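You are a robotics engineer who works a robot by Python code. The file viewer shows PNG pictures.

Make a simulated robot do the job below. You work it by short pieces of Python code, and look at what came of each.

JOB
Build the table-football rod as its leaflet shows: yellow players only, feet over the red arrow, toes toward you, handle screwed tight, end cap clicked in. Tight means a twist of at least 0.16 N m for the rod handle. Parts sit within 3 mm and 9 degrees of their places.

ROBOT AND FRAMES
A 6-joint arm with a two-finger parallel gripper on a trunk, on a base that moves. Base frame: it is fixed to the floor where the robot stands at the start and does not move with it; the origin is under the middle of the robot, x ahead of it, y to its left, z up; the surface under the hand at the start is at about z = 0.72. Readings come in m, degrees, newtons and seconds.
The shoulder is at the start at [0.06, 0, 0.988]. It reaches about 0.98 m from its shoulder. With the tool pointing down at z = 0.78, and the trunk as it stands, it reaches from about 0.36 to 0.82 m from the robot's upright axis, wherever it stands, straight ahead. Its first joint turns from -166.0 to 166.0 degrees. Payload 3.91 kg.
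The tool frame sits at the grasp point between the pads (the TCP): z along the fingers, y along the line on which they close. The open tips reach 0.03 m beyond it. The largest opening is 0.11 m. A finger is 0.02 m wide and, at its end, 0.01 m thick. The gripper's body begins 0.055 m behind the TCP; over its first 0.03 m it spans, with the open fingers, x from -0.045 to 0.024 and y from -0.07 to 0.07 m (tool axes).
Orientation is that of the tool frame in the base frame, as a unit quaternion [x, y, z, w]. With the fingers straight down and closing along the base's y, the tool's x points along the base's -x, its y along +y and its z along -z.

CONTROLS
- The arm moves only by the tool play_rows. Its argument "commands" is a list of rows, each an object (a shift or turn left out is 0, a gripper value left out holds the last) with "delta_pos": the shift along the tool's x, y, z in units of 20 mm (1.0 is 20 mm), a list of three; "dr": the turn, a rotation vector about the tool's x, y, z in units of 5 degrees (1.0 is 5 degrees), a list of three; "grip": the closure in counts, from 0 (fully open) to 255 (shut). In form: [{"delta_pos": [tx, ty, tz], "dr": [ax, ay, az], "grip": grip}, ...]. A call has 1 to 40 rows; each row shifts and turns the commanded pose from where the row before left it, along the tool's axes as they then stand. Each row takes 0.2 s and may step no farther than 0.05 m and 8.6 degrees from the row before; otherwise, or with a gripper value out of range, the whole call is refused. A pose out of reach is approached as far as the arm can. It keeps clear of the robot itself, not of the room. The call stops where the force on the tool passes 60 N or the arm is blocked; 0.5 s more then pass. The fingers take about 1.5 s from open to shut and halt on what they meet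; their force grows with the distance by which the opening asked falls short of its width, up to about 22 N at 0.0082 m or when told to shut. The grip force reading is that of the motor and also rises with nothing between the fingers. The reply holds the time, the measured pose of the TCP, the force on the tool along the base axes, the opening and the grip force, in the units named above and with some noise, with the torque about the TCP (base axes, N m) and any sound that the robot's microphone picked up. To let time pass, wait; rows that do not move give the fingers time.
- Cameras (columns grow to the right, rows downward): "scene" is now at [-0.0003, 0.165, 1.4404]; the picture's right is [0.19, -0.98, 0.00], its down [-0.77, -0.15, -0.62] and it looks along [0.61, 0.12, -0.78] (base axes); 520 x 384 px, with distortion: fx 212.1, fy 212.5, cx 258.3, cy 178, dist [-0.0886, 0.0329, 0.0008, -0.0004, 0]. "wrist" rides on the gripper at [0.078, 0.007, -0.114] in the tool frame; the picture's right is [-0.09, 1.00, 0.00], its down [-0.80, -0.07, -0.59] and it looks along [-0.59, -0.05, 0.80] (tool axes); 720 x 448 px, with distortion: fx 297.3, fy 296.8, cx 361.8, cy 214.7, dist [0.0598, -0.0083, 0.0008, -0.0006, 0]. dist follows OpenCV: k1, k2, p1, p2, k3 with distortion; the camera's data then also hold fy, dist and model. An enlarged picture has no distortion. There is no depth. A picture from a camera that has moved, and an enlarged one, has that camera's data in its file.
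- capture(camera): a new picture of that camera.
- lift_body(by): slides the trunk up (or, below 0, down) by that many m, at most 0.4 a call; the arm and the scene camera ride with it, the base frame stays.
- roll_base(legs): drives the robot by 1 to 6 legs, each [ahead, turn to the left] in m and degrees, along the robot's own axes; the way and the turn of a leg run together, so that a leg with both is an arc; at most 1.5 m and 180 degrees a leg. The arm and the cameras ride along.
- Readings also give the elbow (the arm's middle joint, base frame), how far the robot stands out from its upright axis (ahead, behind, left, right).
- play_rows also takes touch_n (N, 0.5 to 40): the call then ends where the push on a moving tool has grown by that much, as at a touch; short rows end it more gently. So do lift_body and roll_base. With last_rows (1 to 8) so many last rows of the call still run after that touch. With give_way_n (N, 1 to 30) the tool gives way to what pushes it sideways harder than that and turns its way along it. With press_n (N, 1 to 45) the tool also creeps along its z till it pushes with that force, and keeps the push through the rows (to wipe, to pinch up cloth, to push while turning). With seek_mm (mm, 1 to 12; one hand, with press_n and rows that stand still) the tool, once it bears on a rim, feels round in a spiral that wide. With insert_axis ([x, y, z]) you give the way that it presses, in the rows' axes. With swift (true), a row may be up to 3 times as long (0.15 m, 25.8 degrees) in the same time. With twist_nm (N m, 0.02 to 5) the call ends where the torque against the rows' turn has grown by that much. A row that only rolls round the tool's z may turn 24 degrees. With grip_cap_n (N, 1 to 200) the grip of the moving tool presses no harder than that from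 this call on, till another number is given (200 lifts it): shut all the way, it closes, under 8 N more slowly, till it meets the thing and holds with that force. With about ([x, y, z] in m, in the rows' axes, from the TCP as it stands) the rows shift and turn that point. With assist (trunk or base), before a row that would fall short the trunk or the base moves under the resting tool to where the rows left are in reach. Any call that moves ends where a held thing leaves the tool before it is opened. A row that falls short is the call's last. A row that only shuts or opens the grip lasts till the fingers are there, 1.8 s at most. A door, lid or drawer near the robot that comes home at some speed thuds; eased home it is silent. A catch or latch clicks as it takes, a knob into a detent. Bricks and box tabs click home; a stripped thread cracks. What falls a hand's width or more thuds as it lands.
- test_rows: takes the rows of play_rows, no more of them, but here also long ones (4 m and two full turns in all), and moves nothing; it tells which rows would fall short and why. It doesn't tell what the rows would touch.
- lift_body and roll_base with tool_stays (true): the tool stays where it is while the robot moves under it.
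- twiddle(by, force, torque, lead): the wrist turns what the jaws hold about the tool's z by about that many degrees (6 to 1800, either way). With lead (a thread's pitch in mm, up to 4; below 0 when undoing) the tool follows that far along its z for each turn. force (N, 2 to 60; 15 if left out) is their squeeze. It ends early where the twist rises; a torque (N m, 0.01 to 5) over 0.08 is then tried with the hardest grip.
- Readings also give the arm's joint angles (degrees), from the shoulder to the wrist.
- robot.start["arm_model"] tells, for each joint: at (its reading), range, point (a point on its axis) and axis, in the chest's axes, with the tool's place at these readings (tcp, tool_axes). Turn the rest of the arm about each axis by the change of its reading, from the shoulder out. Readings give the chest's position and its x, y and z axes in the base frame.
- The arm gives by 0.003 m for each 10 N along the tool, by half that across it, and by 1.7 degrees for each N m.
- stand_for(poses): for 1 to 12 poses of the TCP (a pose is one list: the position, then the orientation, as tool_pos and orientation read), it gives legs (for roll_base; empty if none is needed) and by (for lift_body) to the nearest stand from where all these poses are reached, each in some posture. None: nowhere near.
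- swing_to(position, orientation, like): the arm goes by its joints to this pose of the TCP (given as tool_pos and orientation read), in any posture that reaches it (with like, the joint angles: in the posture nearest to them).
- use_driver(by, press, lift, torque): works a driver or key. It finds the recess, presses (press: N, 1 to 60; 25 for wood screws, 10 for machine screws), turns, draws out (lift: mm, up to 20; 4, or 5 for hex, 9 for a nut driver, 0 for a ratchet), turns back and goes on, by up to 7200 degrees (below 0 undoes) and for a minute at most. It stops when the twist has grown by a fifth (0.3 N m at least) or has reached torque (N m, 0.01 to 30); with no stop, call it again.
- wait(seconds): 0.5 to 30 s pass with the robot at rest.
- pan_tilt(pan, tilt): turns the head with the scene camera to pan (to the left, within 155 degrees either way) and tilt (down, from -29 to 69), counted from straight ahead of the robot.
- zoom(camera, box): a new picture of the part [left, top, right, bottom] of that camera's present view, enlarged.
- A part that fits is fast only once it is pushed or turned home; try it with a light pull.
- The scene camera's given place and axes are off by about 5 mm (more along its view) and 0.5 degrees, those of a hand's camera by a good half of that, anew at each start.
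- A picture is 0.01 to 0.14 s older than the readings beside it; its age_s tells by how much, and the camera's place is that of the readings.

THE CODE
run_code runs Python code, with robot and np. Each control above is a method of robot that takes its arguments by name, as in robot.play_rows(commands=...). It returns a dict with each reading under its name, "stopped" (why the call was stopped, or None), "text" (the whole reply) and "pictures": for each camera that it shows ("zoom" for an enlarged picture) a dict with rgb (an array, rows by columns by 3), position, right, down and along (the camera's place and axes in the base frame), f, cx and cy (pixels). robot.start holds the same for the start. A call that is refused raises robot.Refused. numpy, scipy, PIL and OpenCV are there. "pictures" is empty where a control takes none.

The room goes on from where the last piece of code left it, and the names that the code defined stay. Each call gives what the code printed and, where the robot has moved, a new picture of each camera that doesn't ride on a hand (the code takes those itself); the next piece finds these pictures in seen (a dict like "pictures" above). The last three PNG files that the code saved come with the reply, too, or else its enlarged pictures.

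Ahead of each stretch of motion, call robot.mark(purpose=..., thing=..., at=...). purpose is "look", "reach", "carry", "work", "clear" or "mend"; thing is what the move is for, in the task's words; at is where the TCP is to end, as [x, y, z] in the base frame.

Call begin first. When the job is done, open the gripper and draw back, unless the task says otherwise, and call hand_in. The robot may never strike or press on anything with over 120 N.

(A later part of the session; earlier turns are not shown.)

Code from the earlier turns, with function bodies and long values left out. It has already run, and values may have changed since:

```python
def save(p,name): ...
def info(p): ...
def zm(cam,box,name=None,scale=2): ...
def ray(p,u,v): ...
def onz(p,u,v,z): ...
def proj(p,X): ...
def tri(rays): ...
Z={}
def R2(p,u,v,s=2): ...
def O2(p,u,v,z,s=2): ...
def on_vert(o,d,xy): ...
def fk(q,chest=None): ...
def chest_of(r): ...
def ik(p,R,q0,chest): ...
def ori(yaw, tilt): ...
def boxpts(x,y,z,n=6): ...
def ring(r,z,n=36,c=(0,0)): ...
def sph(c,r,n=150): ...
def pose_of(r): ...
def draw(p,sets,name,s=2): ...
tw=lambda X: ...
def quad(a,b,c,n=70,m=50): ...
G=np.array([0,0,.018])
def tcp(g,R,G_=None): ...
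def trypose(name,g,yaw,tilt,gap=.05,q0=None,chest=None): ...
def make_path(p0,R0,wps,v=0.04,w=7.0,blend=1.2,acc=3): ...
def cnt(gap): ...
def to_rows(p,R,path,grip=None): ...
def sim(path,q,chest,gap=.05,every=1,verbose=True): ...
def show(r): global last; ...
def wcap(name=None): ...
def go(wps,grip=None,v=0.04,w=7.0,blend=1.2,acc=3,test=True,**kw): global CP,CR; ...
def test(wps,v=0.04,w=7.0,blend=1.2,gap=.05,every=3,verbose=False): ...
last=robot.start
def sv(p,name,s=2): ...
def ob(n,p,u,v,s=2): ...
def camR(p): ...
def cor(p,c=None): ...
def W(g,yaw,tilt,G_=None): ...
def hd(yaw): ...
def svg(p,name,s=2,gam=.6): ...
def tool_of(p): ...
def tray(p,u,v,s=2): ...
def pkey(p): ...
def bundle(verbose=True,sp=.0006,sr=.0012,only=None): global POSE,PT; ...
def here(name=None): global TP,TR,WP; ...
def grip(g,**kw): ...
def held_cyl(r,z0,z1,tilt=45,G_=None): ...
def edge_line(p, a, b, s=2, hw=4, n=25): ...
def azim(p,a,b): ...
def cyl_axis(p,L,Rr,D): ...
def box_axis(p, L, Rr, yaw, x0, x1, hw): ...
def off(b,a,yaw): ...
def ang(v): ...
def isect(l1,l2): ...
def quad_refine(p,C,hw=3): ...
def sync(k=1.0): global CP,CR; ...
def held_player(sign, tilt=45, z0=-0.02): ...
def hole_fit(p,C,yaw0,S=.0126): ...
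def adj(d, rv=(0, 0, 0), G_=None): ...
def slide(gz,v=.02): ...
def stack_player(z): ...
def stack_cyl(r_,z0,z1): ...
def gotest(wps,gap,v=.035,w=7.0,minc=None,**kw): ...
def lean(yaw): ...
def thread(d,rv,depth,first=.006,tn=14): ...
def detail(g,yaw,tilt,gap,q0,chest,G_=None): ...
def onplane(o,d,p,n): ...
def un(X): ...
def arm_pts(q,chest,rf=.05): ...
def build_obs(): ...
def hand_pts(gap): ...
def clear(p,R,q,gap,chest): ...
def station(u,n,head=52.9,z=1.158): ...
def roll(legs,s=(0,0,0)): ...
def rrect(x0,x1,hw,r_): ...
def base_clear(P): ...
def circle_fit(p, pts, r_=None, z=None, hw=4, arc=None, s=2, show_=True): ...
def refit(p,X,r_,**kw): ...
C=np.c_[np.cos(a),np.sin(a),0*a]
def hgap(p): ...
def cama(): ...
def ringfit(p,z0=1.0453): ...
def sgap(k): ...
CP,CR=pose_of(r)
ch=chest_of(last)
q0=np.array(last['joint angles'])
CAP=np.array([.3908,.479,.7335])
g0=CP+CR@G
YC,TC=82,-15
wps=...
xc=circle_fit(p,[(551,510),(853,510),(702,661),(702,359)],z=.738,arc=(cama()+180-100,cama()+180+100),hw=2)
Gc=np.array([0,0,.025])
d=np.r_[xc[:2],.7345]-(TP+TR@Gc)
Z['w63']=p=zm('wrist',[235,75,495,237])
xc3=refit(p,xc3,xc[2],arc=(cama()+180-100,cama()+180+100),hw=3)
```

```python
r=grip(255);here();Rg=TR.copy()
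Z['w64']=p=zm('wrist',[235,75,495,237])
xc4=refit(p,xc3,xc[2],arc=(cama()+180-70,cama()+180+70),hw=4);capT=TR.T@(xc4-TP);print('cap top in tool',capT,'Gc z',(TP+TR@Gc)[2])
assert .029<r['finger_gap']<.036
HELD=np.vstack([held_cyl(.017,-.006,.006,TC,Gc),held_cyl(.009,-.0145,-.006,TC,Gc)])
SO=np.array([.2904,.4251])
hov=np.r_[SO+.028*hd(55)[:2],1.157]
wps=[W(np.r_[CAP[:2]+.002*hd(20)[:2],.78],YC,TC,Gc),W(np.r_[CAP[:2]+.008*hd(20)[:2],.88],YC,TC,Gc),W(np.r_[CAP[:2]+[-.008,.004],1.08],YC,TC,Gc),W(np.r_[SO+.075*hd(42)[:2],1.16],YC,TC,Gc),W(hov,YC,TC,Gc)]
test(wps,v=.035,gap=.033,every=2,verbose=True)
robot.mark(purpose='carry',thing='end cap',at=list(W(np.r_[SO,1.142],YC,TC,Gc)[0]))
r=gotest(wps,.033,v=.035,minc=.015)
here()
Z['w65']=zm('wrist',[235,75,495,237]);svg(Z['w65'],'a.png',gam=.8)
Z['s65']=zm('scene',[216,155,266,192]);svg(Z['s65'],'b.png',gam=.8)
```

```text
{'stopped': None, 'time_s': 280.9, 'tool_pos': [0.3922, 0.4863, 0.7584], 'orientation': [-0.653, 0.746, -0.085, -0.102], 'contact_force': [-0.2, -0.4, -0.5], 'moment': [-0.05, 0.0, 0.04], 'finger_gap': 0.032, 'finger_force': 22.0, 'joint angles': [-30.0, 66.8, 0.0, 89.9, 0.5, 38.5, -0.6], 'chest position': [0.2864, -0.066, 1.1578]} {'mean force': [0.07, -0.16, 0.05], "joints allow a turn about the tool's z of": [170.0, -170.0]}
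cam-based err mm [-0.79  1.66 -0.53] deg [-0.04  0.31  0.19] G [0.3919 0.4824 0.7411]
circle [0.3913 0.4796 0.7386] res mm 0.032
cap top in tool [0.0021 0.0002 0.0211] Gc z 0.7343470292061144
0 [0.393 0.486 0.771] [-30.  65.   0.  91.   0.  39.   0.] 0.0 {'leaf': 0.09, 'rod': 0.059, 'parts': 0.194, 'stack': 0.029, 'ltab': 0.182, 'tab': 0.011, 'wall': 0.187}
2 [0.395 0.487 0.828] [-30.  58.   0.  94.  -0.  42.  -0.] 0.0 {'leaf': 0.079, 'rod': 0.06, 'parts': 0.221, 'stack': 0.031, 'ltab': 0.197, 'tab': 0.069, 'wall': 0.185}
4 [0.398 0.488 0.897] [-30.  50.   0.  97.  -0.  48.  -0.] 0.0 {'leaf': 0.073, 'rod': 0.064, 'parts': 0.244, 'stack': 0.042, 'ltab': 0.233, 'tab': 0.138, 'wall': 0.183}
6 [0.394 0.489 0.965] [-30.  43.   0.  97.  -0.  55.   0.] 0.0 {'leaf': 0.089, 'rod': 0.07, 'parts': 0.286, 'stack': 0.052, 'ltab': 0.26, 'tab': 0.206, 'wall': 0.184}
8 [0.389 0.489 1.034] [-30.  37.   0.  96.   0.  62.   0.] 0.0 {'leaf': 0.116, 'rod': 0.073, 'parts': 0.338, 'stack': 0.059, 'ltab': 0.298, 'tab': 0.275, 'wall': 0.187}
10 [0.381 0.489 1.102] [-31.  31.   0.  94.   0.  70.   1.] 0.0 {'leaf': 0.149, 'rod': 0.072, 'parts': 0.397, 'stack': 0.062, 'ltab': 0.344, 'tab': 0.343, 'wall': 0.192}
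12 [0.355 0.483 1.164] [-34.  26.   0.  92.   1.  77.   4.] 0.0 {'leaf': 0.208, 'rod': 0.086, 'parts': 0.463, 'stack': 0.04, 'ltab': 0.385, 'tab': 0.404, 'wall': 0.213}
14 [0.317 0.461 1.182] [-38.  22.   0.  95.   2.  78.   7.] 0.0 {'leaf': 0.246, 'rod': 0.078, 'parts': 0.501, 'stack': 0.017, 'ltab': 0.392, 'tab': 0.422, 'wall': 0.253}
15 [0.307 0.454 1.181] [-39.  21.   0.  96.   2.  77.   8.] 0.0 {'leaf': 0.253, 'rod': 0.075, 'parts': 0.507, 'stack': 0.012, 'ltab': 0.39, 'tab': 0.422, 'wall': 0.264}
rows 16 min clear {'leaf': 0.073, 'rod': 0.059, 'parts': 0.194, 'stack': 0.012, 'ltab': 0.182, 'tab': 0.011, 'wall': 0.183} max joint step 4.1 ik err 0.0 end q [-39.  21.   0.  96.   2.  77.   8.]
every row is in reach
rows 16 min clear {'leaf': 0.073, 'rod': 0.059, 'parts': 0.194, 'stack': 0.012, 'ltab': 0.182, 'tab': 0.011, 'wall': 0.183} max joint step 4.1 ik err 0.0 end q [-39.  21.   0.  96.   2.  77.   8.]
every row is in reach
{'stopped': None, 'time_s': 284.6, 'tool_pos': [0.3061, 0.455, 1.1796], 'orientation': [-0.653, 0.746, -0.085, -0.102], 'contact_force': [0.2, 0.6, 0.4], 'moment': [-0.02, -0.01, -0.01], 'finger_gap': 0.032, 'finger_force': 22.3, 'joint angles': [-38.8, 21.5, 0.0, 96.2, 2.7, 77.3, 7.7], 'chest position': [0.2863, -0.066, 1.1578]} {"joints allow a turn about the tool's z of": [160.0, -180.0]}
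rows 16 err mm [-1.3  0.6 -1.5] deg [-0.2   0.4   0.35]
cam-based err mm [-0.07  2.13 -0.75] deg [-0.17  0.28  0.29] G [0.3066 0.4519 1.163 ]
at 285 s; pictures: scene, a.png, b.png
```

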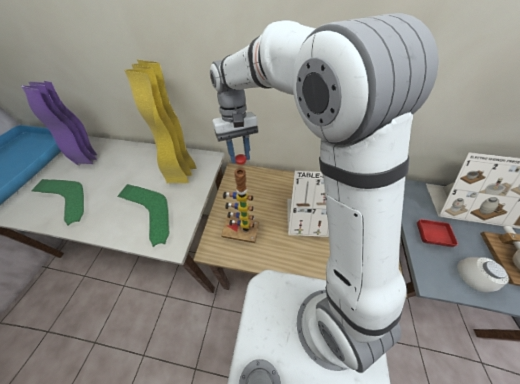

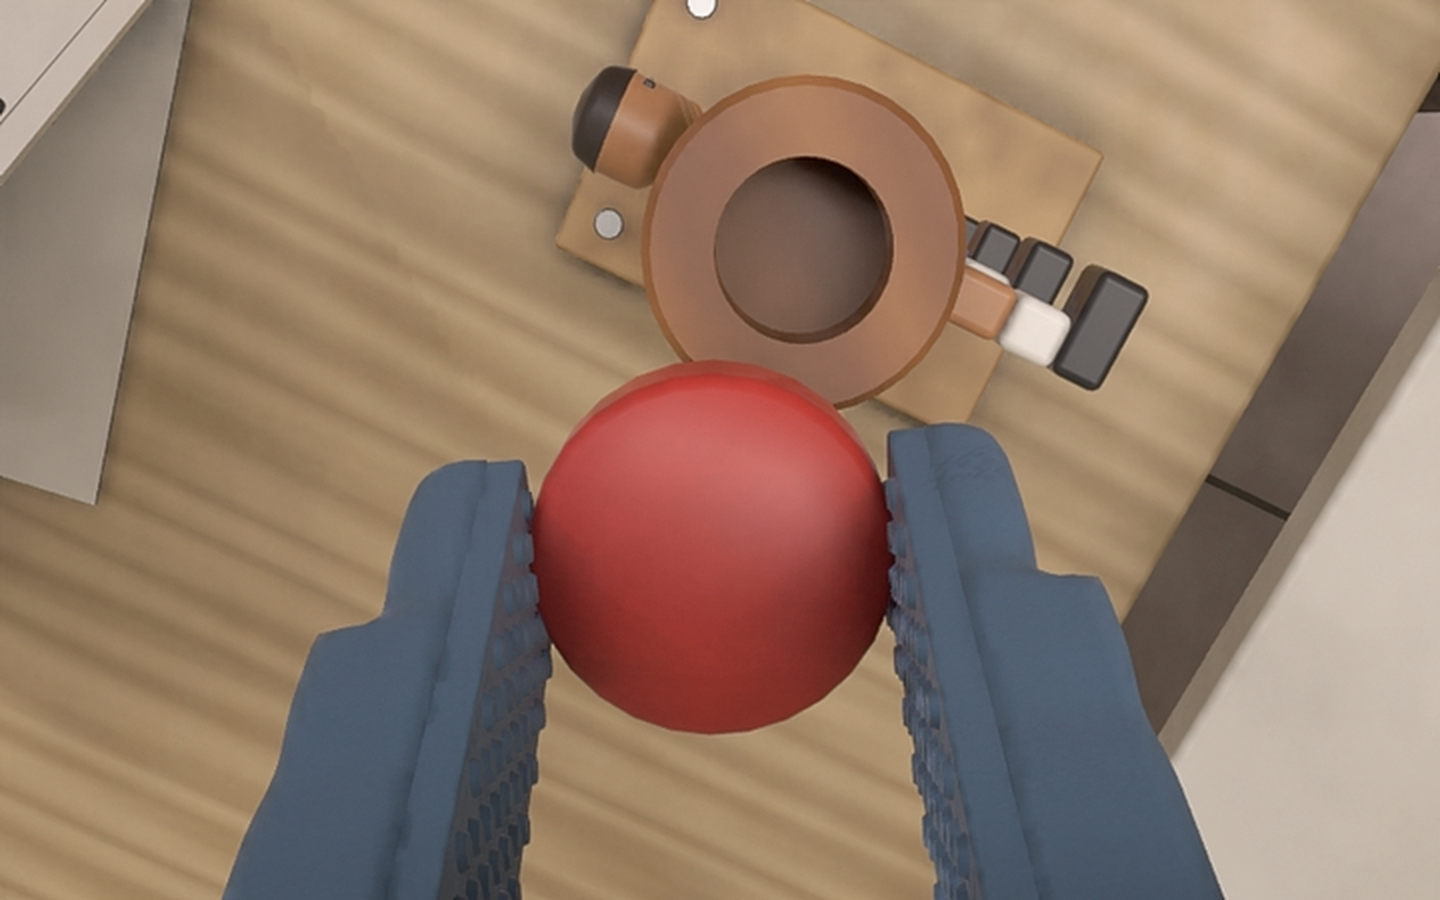

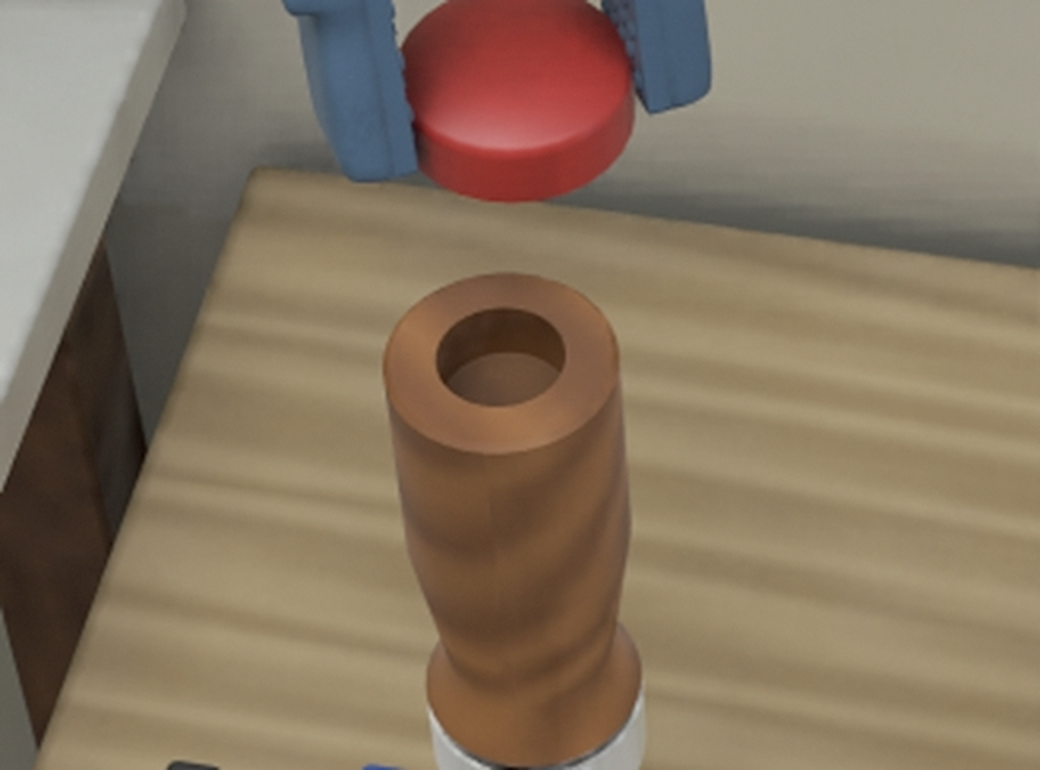

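```python
p=Z['w65'];HT=1.1295
xs=circle_fit(p,[(715,250),(893,250),(805,156),(803,343)],z=HT,hw=2)
xo=circle_fit(p,[(642,245),(966,245),(805,75)],z=HT-.002,arc=(cama()-30,cama()+30),hw=2)
xo=circle_fit(p,[(642,245),(966,245),(805,75)],z=HT-.002,arc=(cama()-120,cama()+120),hw=2)
xc5=refit(p,TP+TR@capT,xc[2],arc=(cama()+180-70,cama()+180+70),hw=3);print(TR.T@(xc5-TP))
# cap centre from the full circle before the grip, carried along the line of sight
cp=cor(p)['position'];zt=(TP+TR@Gc)[2]+.0035;capW=cp+(xc5-cp)*(zt-cp[2])/(xc5[2]-cp[2]);capT=TR.T@(capW-TP);print('capT',capT)
rv=lean(YC)
d=off(xs[:2],capW[:2],YC);d[2]=HT+.003+.0142-(TP+TR@Gc)[2];print(d)
r=go([adj(np.r_[d[:2]*.85,d[2]*.4],rv,Gc),adj(d,rv,Gc)],v=.01,acc=2);here()
Z['w66']=zm('wrist',[235,75,495,237]);svg(Z['w66'],'a.png',gam=.8)
Z['s66']=zm('scene',[216,155,266,192]);svg(Z['s66'],'b.png',gam=.8)
print(TP+TR@capT)
```

```text
circle [0.2918 0.4267 0.0093] res mm 0.012
circle [0.2918 0.4267 0.0169] res mm 0.017
circle [0.2918 0.4268 0.017 ] res mm 0.019
circle [0.3061 0.4494 1.1601] res mm 0.026000000000000002
[0.0017 0.0002 0.0215]
capT [0.0016 0.0001 0.0218]
part lean fwd,left deg 0.12 0.04 tool yaw 82.2882533629546
offset fwd -24.45 left 10.95 mm
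[-0.0142 -0.0227 -0.0096]
{'stopped': None, 'time_s': 285.8, 'tool_pos': [0.2937, 0.431, 1.1711], 'orientation': [-0.653, 0.746, -0.086, -0.102], 'contact_force': [-1.6, 0.7, -0.4], 'moment': [-0.03, 0.01, 0.0], 'finger_gap': 0.032, 'finger_force': 22.3, 'joint angles': [-40.4, 19.0, 0.0, 101.5, 3.1, 74.5, 8.9], 'chest position': [0.2863, -0.0661, 1.1578]} {"joints allow a turn about the tool's z of": [160.0, -180.0]}
rows 5 err mm [ 0.6 -0.7 -0.5] deg [-0.41  0.3   0.36]
cam-based err mm [-0.16  1.31 -0.78] deg [-0.28  0.24  0.23] G [0.2923 0.4283 1.1534]
[0.2918 0.4259 1.1502]
at 286 s; pictures: scene, a.png, b.png
```

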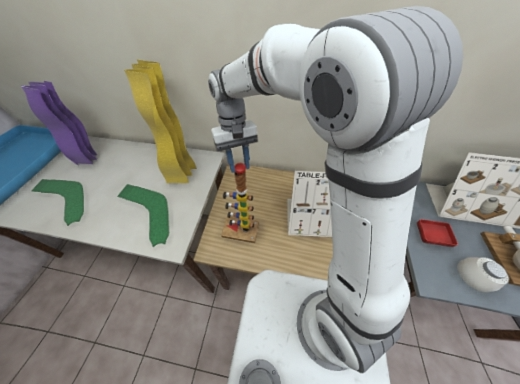

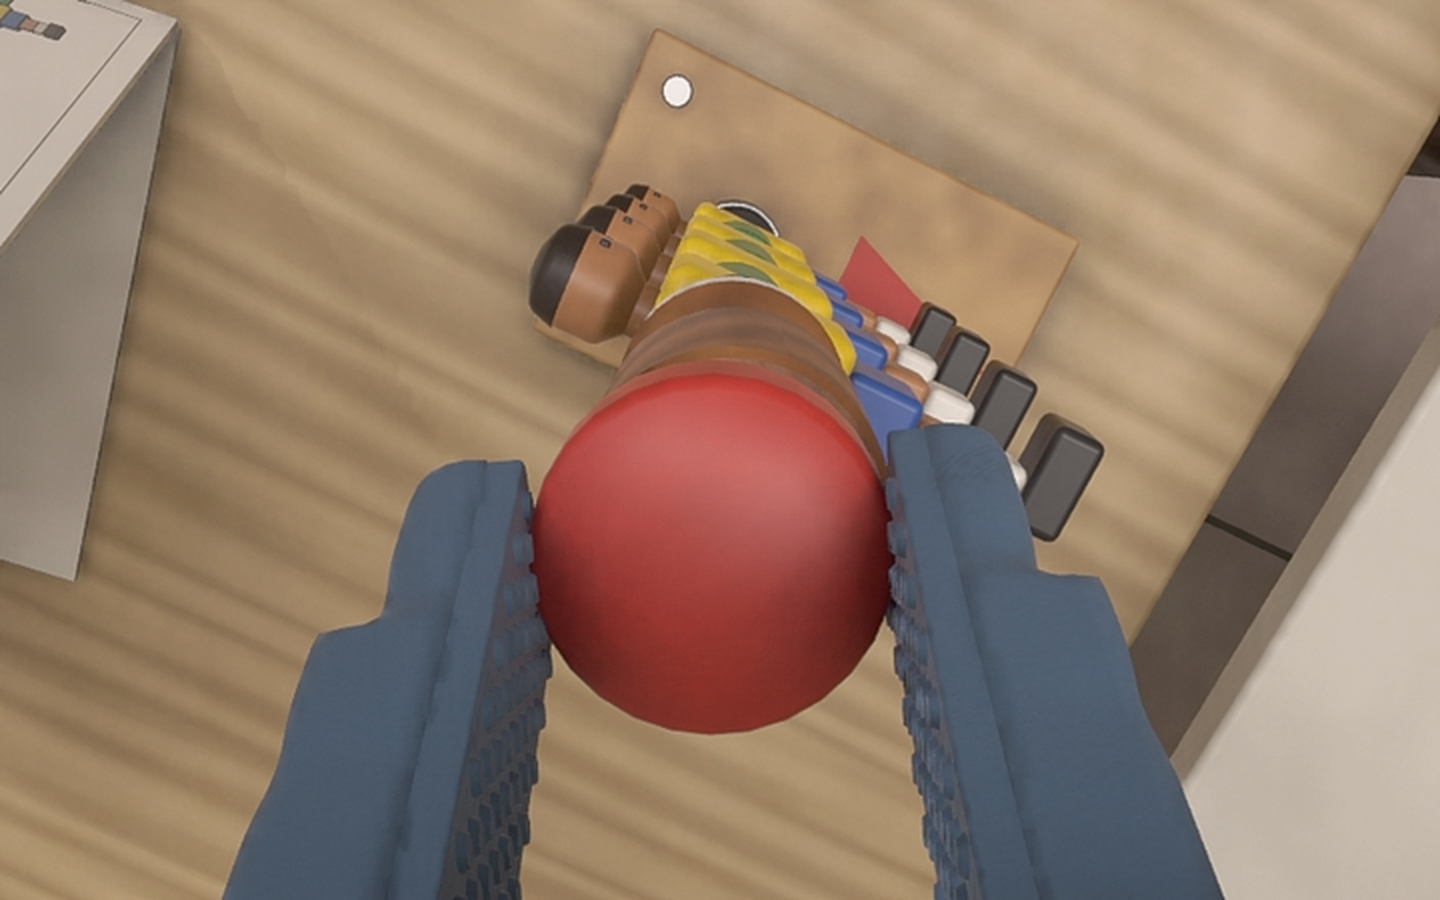

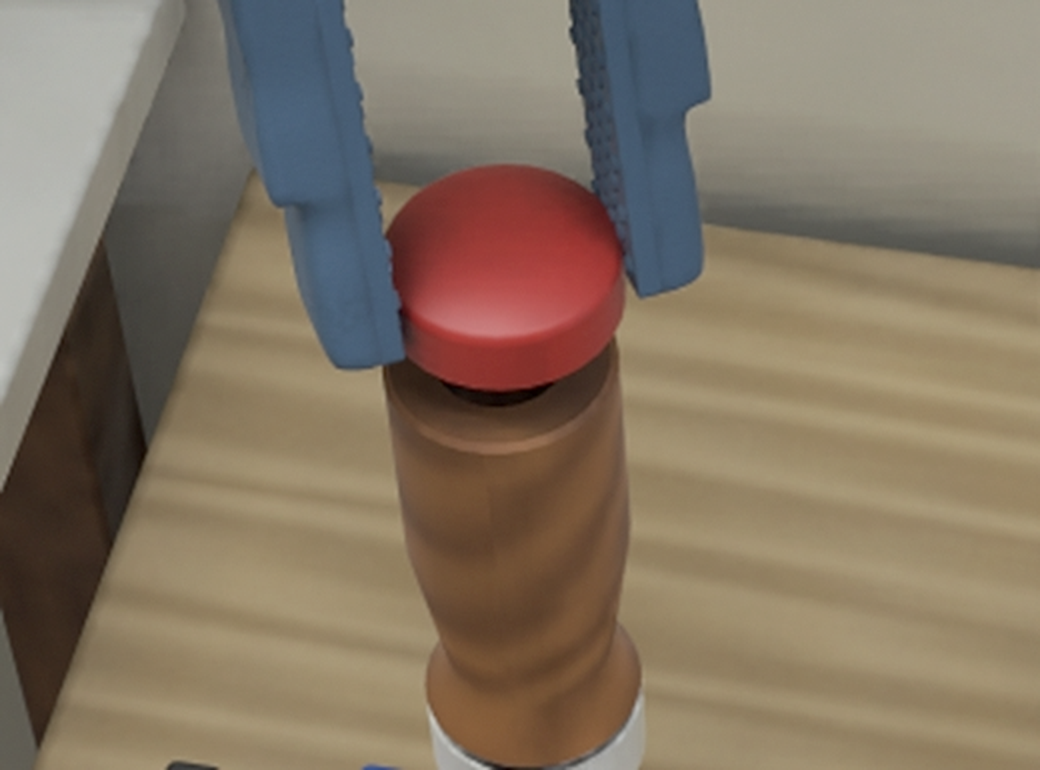

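```python
a,b=cor(Z['w65']),cor(Z['w66'])
d1=O2(b,605,243.5,1.0)-O2(a,650,83,1.0);d2=O2(b,1103,443,1.002)-O2(a,1147,291,1.002);d3=O2(b,1078,242,.737)-O2(a,1103,156,.737)
print(d1*1000,d2*1000,d3*1000)
dm=(d1+d2)/2;dd=dm+(dm-d3)*(.13/.263);print('socket now',xs[:2]+dd[:2],'offset',(xs[:2]+dd[:2]-(TP+TR@capT)[:2])*1000)
s=Z['s66']
h=circle_fit(Z['s65'],[(436,357),(566,357),(501,307),(501,406)],z=HT,hw=2)
k=circle_fit(s,[(388,250),(622,245),(505,165)],z=(TP+TR@capT)[2],arc=(-5,150),hw=2)
print(off(h[:2],k[:2],71))
S2=np.r_[xs[:2]+dd[:2],HT]
draw(b,[(S2+[0,0,-.002]+.017*C,(0,255,0)),(S2+[0,0,-.079]+.0169*C,(0,0,255)),(TP+TR@capT+.0168*C,(255,255,0))],'a.png')
```

```text
[-1.3586 -0.0269  0.    ] [-1.4754 -0.4762  0.    ] [-1.1037  0.2022  0.    ]
socket now [0.2903 0.4263] offset [-1.4934  0.3927]
circle [0.2908 0.4235 0.0093] res mm 0.018
circle [0.2928 0.4246 0.0165] res mm 0.039
offset fwd -1.76 left 1.52 mm
[-0.002  -0.0012  0.    ]
at 286 s; pictures: a.png
```

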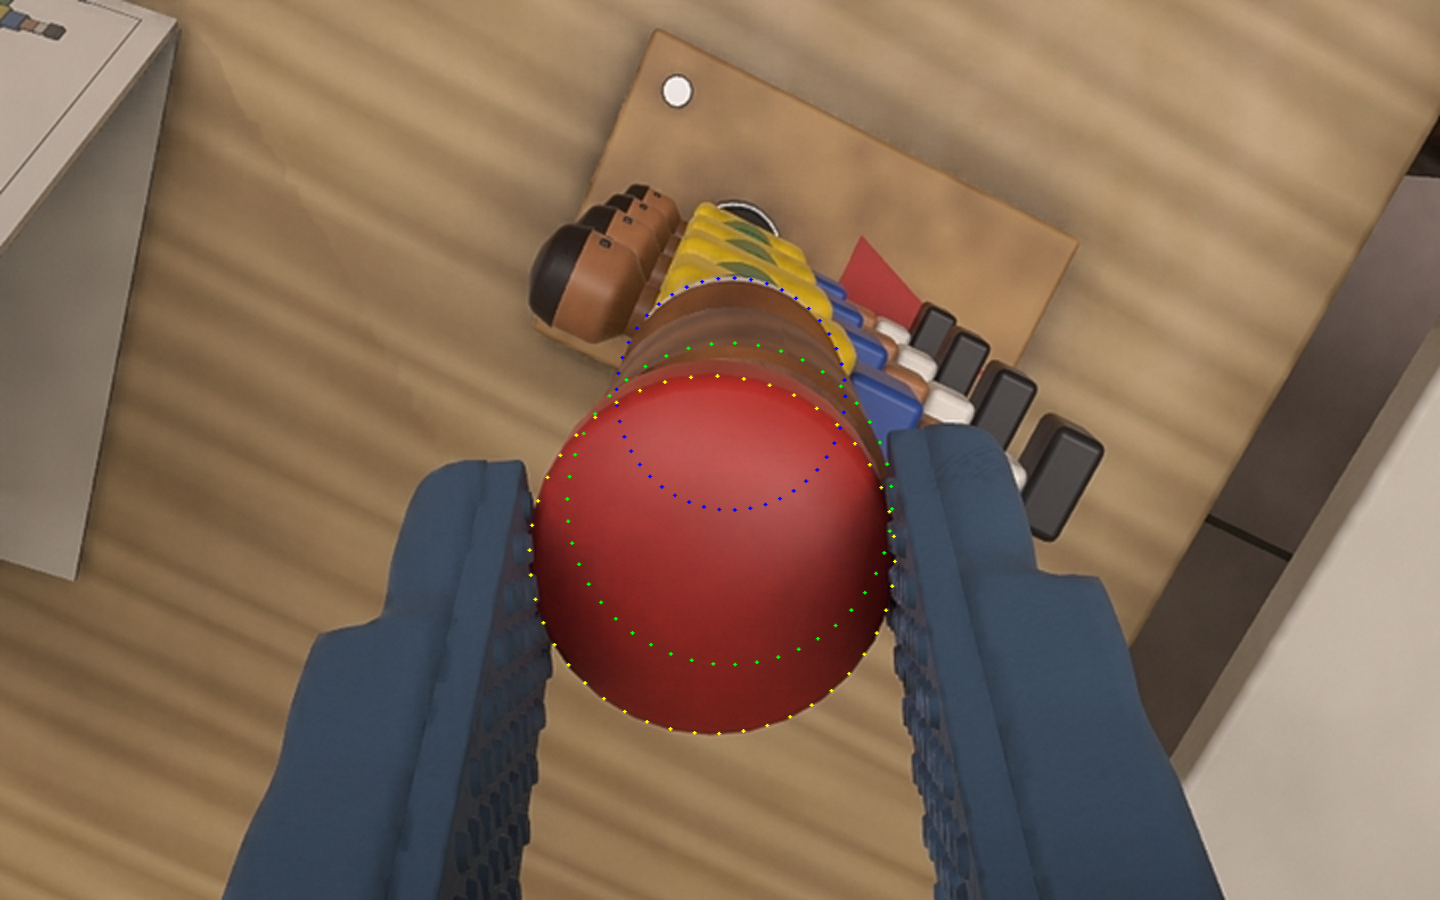

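```python
p1=CP+[-.0014,.0003,-.001]
path=[(p1,CR)]+[(p1+[0,0,-.0015*i],CR) for i in range(1,10)]
r=robot.play_rows(commands=to_rows(CP,CR,path),touch_n=6);show(r);print(r['text'])
CP,CR=path[-1]
if r['stopped']: CP,CR=pose_of(r)
here()
if r['stopped']: sync(1.0)
print('cap top',TP+TR@capT,'stem depth mm',(HT-((TP+TR@Gc)[2]-.0142))*1000)
Z['w67']=zm('wrist',[235,75,495,237]);svg(Z['w67'],'a.png',gam=.8)
Z['s67']=zm('scene',[216,155,266,192]);svg(Z['s67'],'b.png',gam=.8)
```

```text
{'stopped': None, 'time_s': 288.2, 'tool_pos': [0.292, 0.4322, 1.1598], 'orientation': [-0.652, 0.747, -0.082, -0.099], 'contact_force': [-0.7, -1.0, 3.5], 'moment': [-0.04, 0.03, 0.01], 'finger_gap': 0.0321, 'finger_force': 21.8, 'joint angles': [-40.5, 19.7, 0.0, 102.5, 3.0, 72.4, 9.0], 'chest position': [0.2861, -0.0664, 1.1578]} {"joints allow a turn about the tool's z of": [160.0, -180.0]}
time_s: 288.2
tool_pos: [0.292, 0.4322, 1.1598]
orientation: [-0.652, 0.747, -0.082, -0.099]
contact_force: [-0.7, -1.0, 3.5]
moment: [-0.04, 0.03, 0.01]
finger_gap: 0.0321
finger_force: 21.8
joint angles: [-40.5, 19.7, 0.0, 102.5, 3.0, 72.4, 9.0]
elbow: [0.3108, 0.1523, 1.5217]
joints allow a turn about the tool's z of: [160.0, -180.0]
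trunk travel left (down, up): [-0.583, 0.027]
robot x, y, heading: [0.2875, -0.0671, 52.2]
stands out: [0.505, 0.26, 0.386, 0.263]
chest position: [0.2861, -0.0664, 1.1578]
chest axes: [[0.6143, 0.7891, 0.0002], [-0.7891, 0.6143, -0.0001], [-0.0002, -0.0001, 1.0]]
head pan, tilt: [11.1, 51.7]
cam-based err mm [ 0.04 -0.15  2.35] deg [0.13 0.18 0.29] G [0.2911 0.4273 1.142 ]
cap top [0.2906 0.4249 1.1388] stem depth mm 8.432156183168837
at 288 s; pictures: scene, a.png, b.png
```

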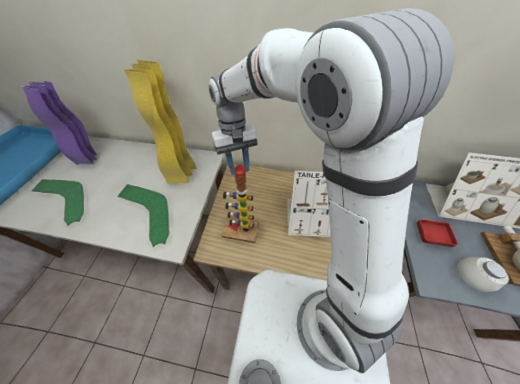

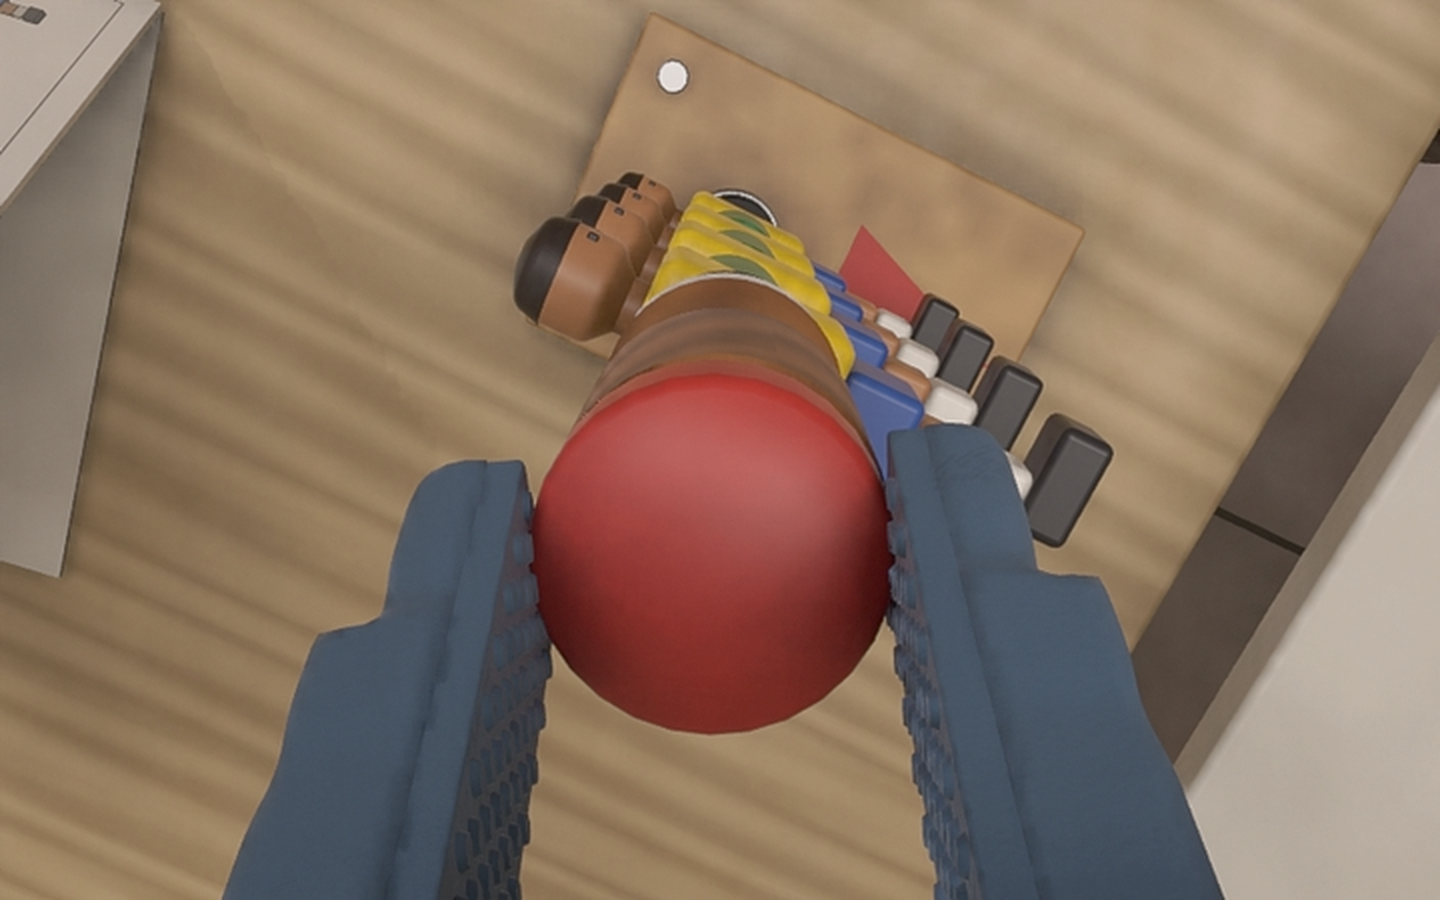

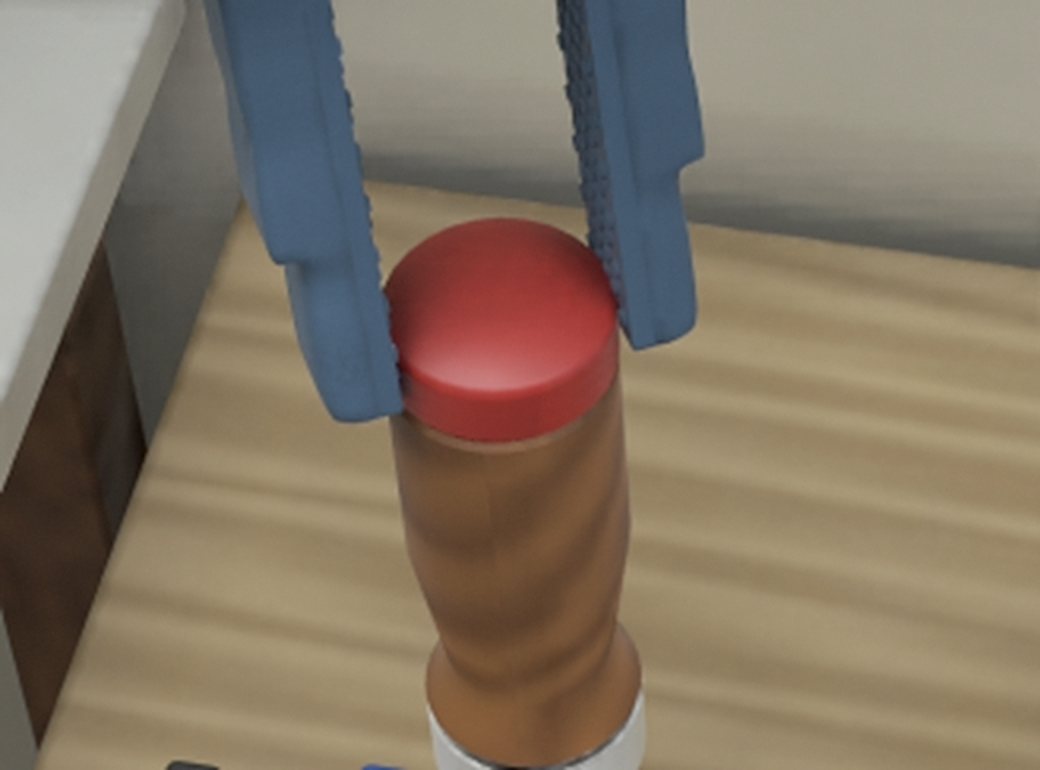

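```python
robot.mark(purpose='work',thing='end cap',at=list(np.array(last['tool_pos'])+[0,0,-.001]))
Ft=CR.T@np.array([0,0,-1.]);perN=CR@(Ft*np.array([.00015,.00015,.0003]));print(perN*1000)
P_in=CP.copy()
path=[(CP+perN*3*i,CR) for i in range(1,9)];path+=[path[-1]]*2
r=robot.play_rows(commands=to_rows(CP,CR,path));show(r);print(r['text'])
CP,CR=path[-1]
here()
print('cap top',TP+TR@capT)
Z['w68']=zm('wrist',[235,75,495,237]);svg(Z['w68'],'a.png',gam=.8)
Z['s68']=zm('scene',[216,155,266,192]);svg(Z['s68'],'b.png',gam=.8)
```

```text
[-0.0053 -0.0368 -0.2901]
{'stopped': None, 'time_s': 290.3, 'tool_pos': [0.2916, 0.4323, 1.1574], 'orientation': [-0.653, 0.747, -0.082, -0.098], 'contact_force': [0.3, 0.8, 15.7], 'moment': [-0.1, 0.0, 0.03], 'finger_gap': 0.0321, 'finger_force': 21.8, 'joint angles': [-40.6, 19.8, 0.0, 102.7, 3.1, 71.9, 9.1], 'chest position': [0.2874, -0.0658, 1.1589]} {'mean force': [1.55, 0.51, 16.89], "joints allow a turn about the tool's z of": [160.0, -180.0], 'heard': 'snap'}
time_s: 290.3
tool_pos: [0.2916, 0.4323, 1.1574]
orientation: [-0.653, 0.747, -0.082, -0.098]
contact_force: [0.3, 0.8, 15.7]
mean force: [1.55, 0.51, 16.89]
moment: [-0.1, 0.0, 0.03]
finger_gap: 0.0321
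finger_force: 21.8
joint angles: [-40.6, 19.8, 0.0, 102.7, 3.1, 71.9, 9.1]
elbow: [0.3108, 0.1523, 1.5217]
joints allow a turn about the tool's z of: [160.0, -180.0]
trunk travel left (down, up): [-0.583, 0.027]
robot x, y, heading: [0.2875, -0.0671, 52.2]
stands out: [0.504, 0.26, 0.386, 0.263]
chest position: [0.2874, -0.0658, 1.1589]
chest axes: [[0.6143, 0.7891, 0.0005], [-0.7891, 0.6143, 0.0005], [0.0001, -0.0007, 1.0]]
head pan, tilt: [11.1, 51.7]
heard: snap
cam-based err mm [0.81 1.99 6.5 ] deg [0.26 0.2  0.16] G [0.2917 0.4286 1.1392]
cap top [0.2912 0.4262 1.1359]
at 290 s; pictures: scene, a.png, b.png
```

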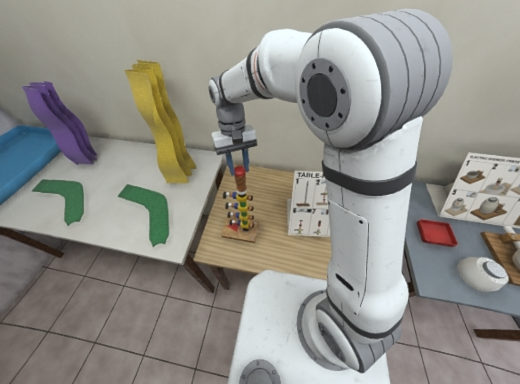

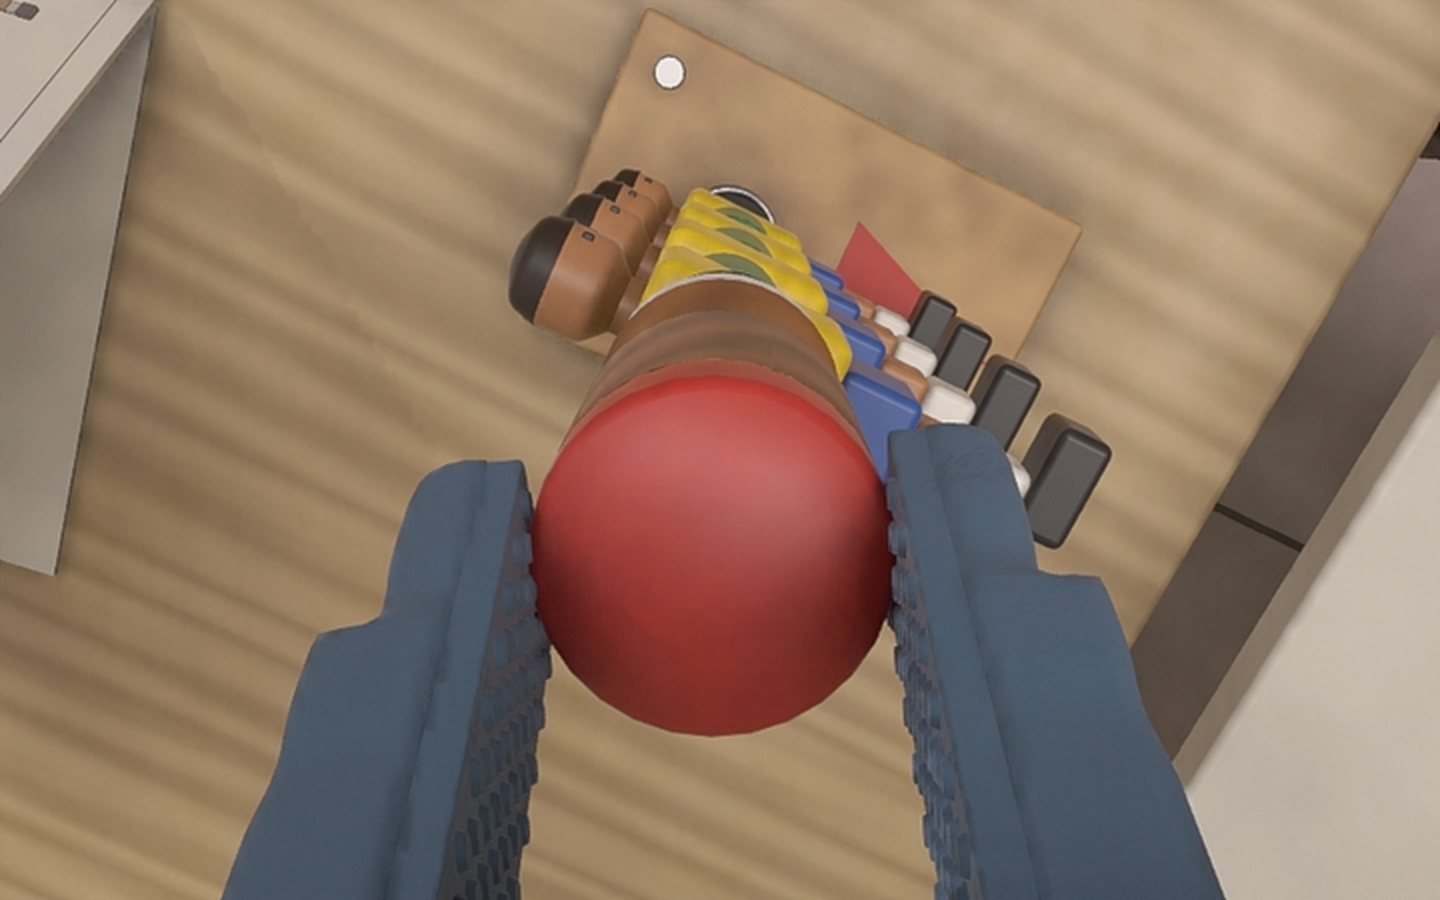

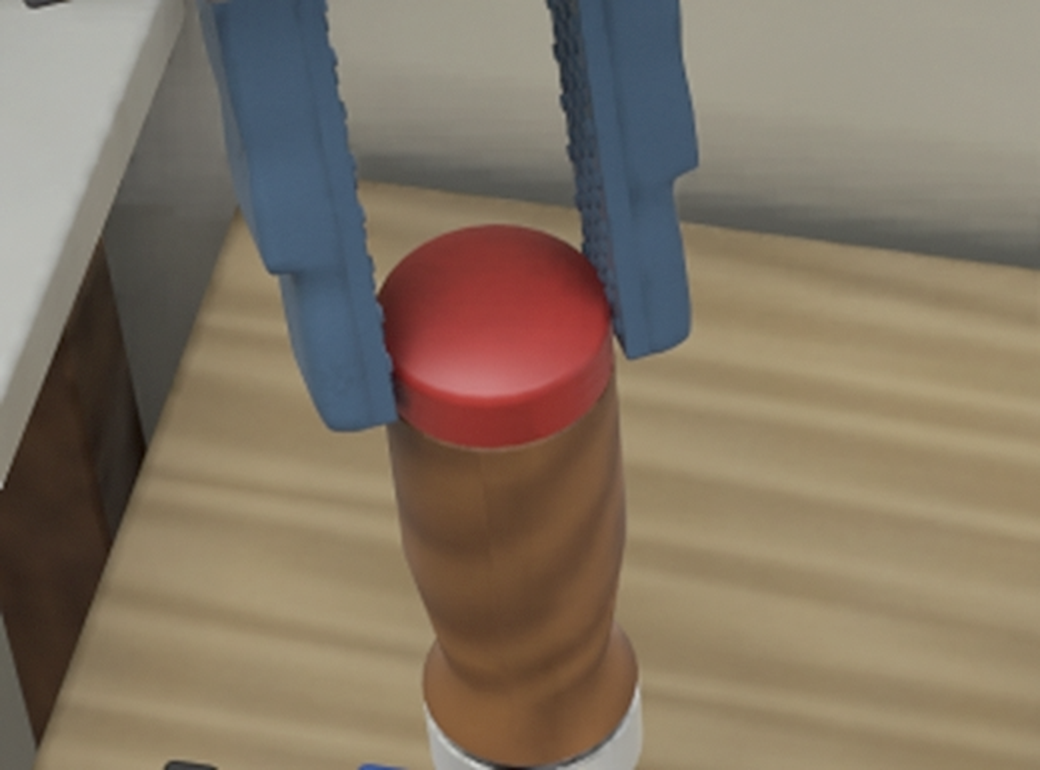

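```python
path=[(CP-perN*f,CR) for f in (6,12,17,20.5)];path+=[path[-1]]*3
r=robot.play_rows(commands=to_rows(CP,CR,path));show(r)
CP,CR=path[-1]
Fz=r['mean force'][2]
if Fz>-2.2:
    path=[(CP-perN*min(Fz+3.8,6),CR)]*4
    r=robot.play_rows(commands=to_rows(CP,CR,path));show(r);CP,CR=path[-1]
here()
print('cap top',TP+TR@capT)
Z['w69']=zm('wrist',[235,75,495,237]);svg(Z['w69'],'a.png',gam=.8)
Z['s69']=zm('scene',[216,155,266,192]);svg(Z['s69'],'b.png',gam=.8)
```

```text
{'stopped': None, 'time_s': 291.8, 'tool_pos': [0.2917, 0.4325, 1.1574], 'orientation': [-0.652, 0.747, -0.082, -0.098], 'contact_force': [-0.1, 0.3, 0.6], 'moment': [0.0, 0.06, -0.03], 'finger_gap': 0.0323, 'finger_force': 22.0, 'joint angles': [-40.6, 19.8, 0.0, 102.7, 3.1, 72.1, 9.1], 'chest position': [0.2857, -0.0659, 1.1584]} {'mean force': [0.38, -0.56, 0.98], "joints allow a turn about the tool's z of": [160.0, -180.0]}
{'stopped': None, 'time_s': 292.7, 'tool_pos': [0.2917, 0.4325, 1.1574], 'orientation': [-0.652, 0.747, -0.082, -0.098], 'contact_force': [0.8, -1.1, 0.5], 'moment': [0.01, 0.05, -0.04], 'finger_gap': 0.0323, 'finger_force': 21.8, 'joint angles': [-40.6, 19.8, 0.0, 102.7, 3.1, 72.1, 9.1], 'chest position': [0.2857, -0.0659, 1.1585]} {'mean force': [0.0, -0.47, 0.38], "joints allow a turn about the tool's z of": [160.0, -180.0]}
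cam-based err mm [ 0.49  1.34 -1.32] deg [0.15 0.21 0.26] G [0.2915 0.4289 1.1387]
cap top [0.291  0.4264 1.1355]
at 293 s; pictures: scene, a.png, b.png
```

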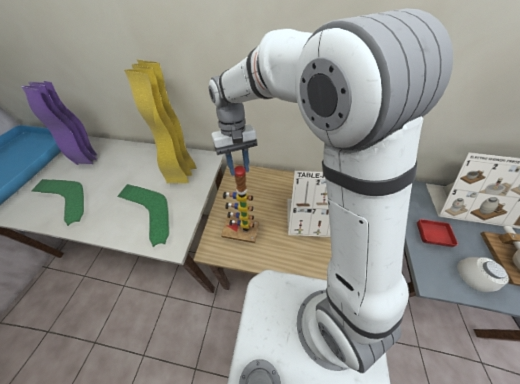

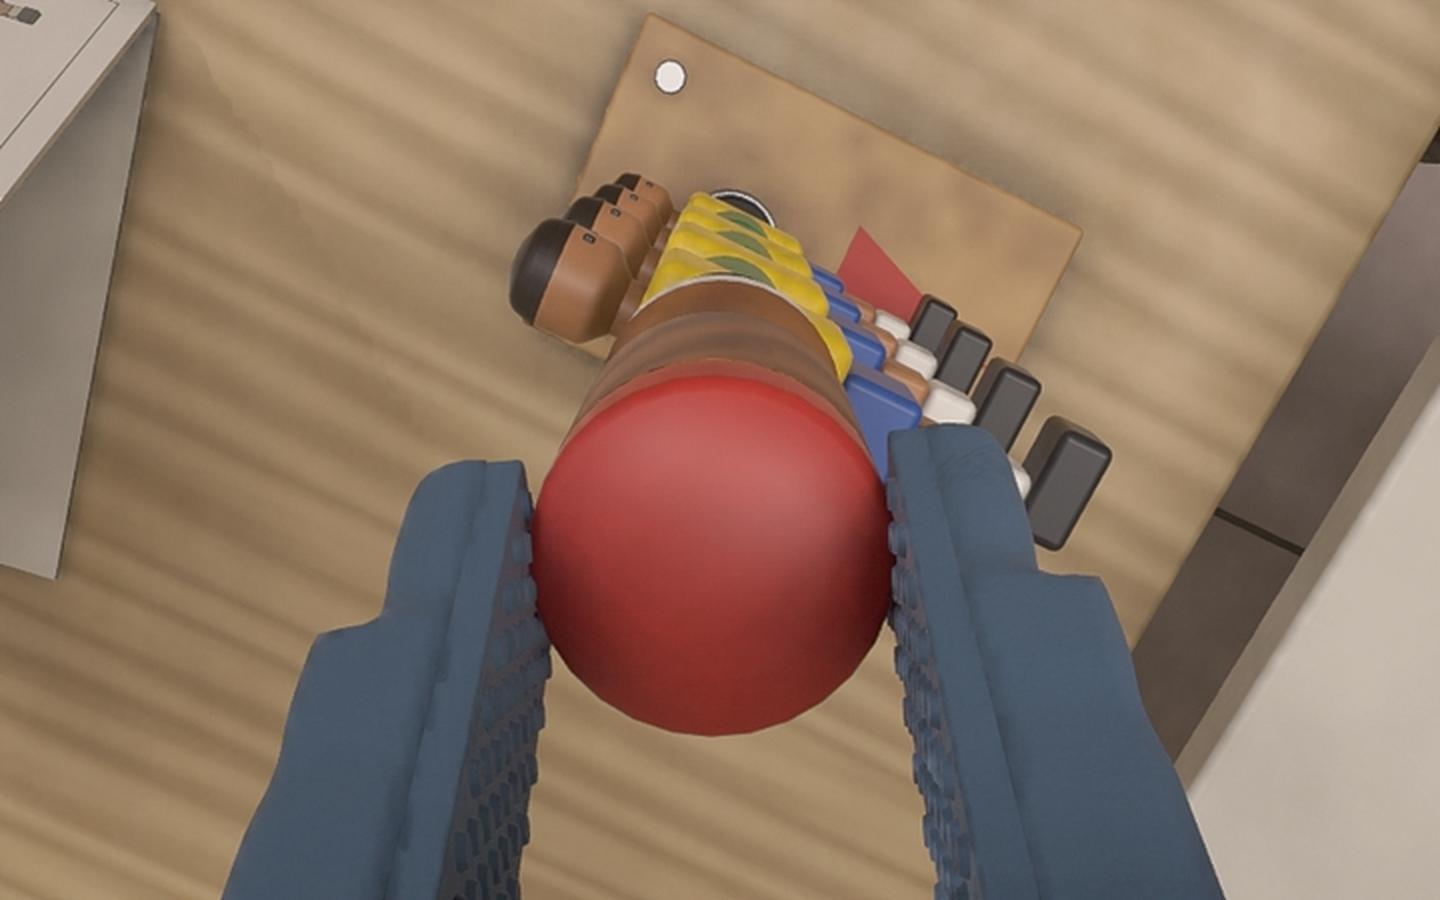

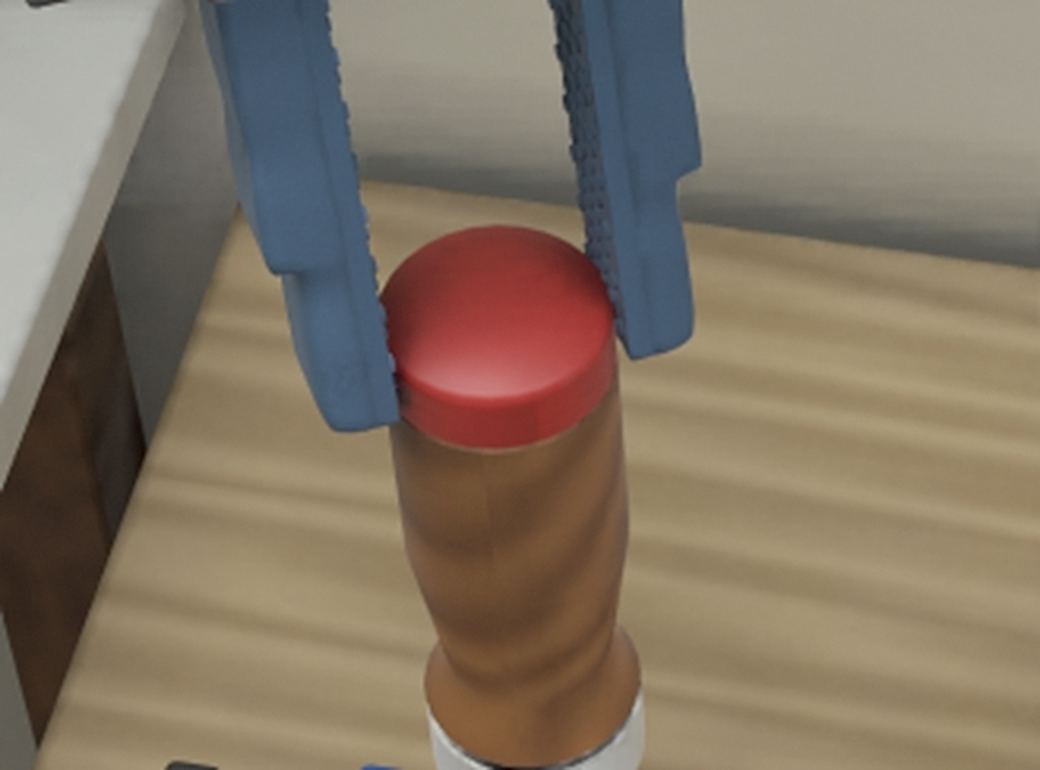

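```python
for i in range(3):
    path=[(CP+[0,0,.0006],CR)]+[(CP+[0,0,.0012],CR)]*4
    r=robot.play_rows(commands=to_rows(CP,CR,path));show(r);CP,CR=path[-1]
    if r['mean force'][2]<-2 or 'heard' in r: break
here()
print('cap top',TP+TR@capT)
Z['s70']=zm('scene',[216,155,266,192]);svg(Z['s70'],'b.png',gam=.8)
```

```text
{'stopped': None, 'time_s': 293.8, 'tool_pos': [0.2911, 0.4327, 1.1598], 'orientation': [-0.652, 0.747, -0.083, -0.098], 'contact_force': [-0.7, 0.1, -0.3], 'moment': [0.0, -0.01, -0.02], 'finger_gap': 0.0323, 'finger_force': 21.5, 'joint angles': [-40.6, 19.7, 0.0, 102.5, 3.0, 72.4, 9.2], 'chest position': [0.2857, -0.0659, 1.1585]} {'mean force': [0.0, -0.06, 0.3], "joints allow a turn about the tool's z of": [160.0, -180.0], 'heard': 'pop'}
cam-based err mm [-0.75  1.29 -0.22] deg [0.22 0.02 0.21] G [0.2903 0.4288 1.141 ]
cap top [0.2899 0.4264 1.1378]
at 294 s; pictures: scene, b.png
```

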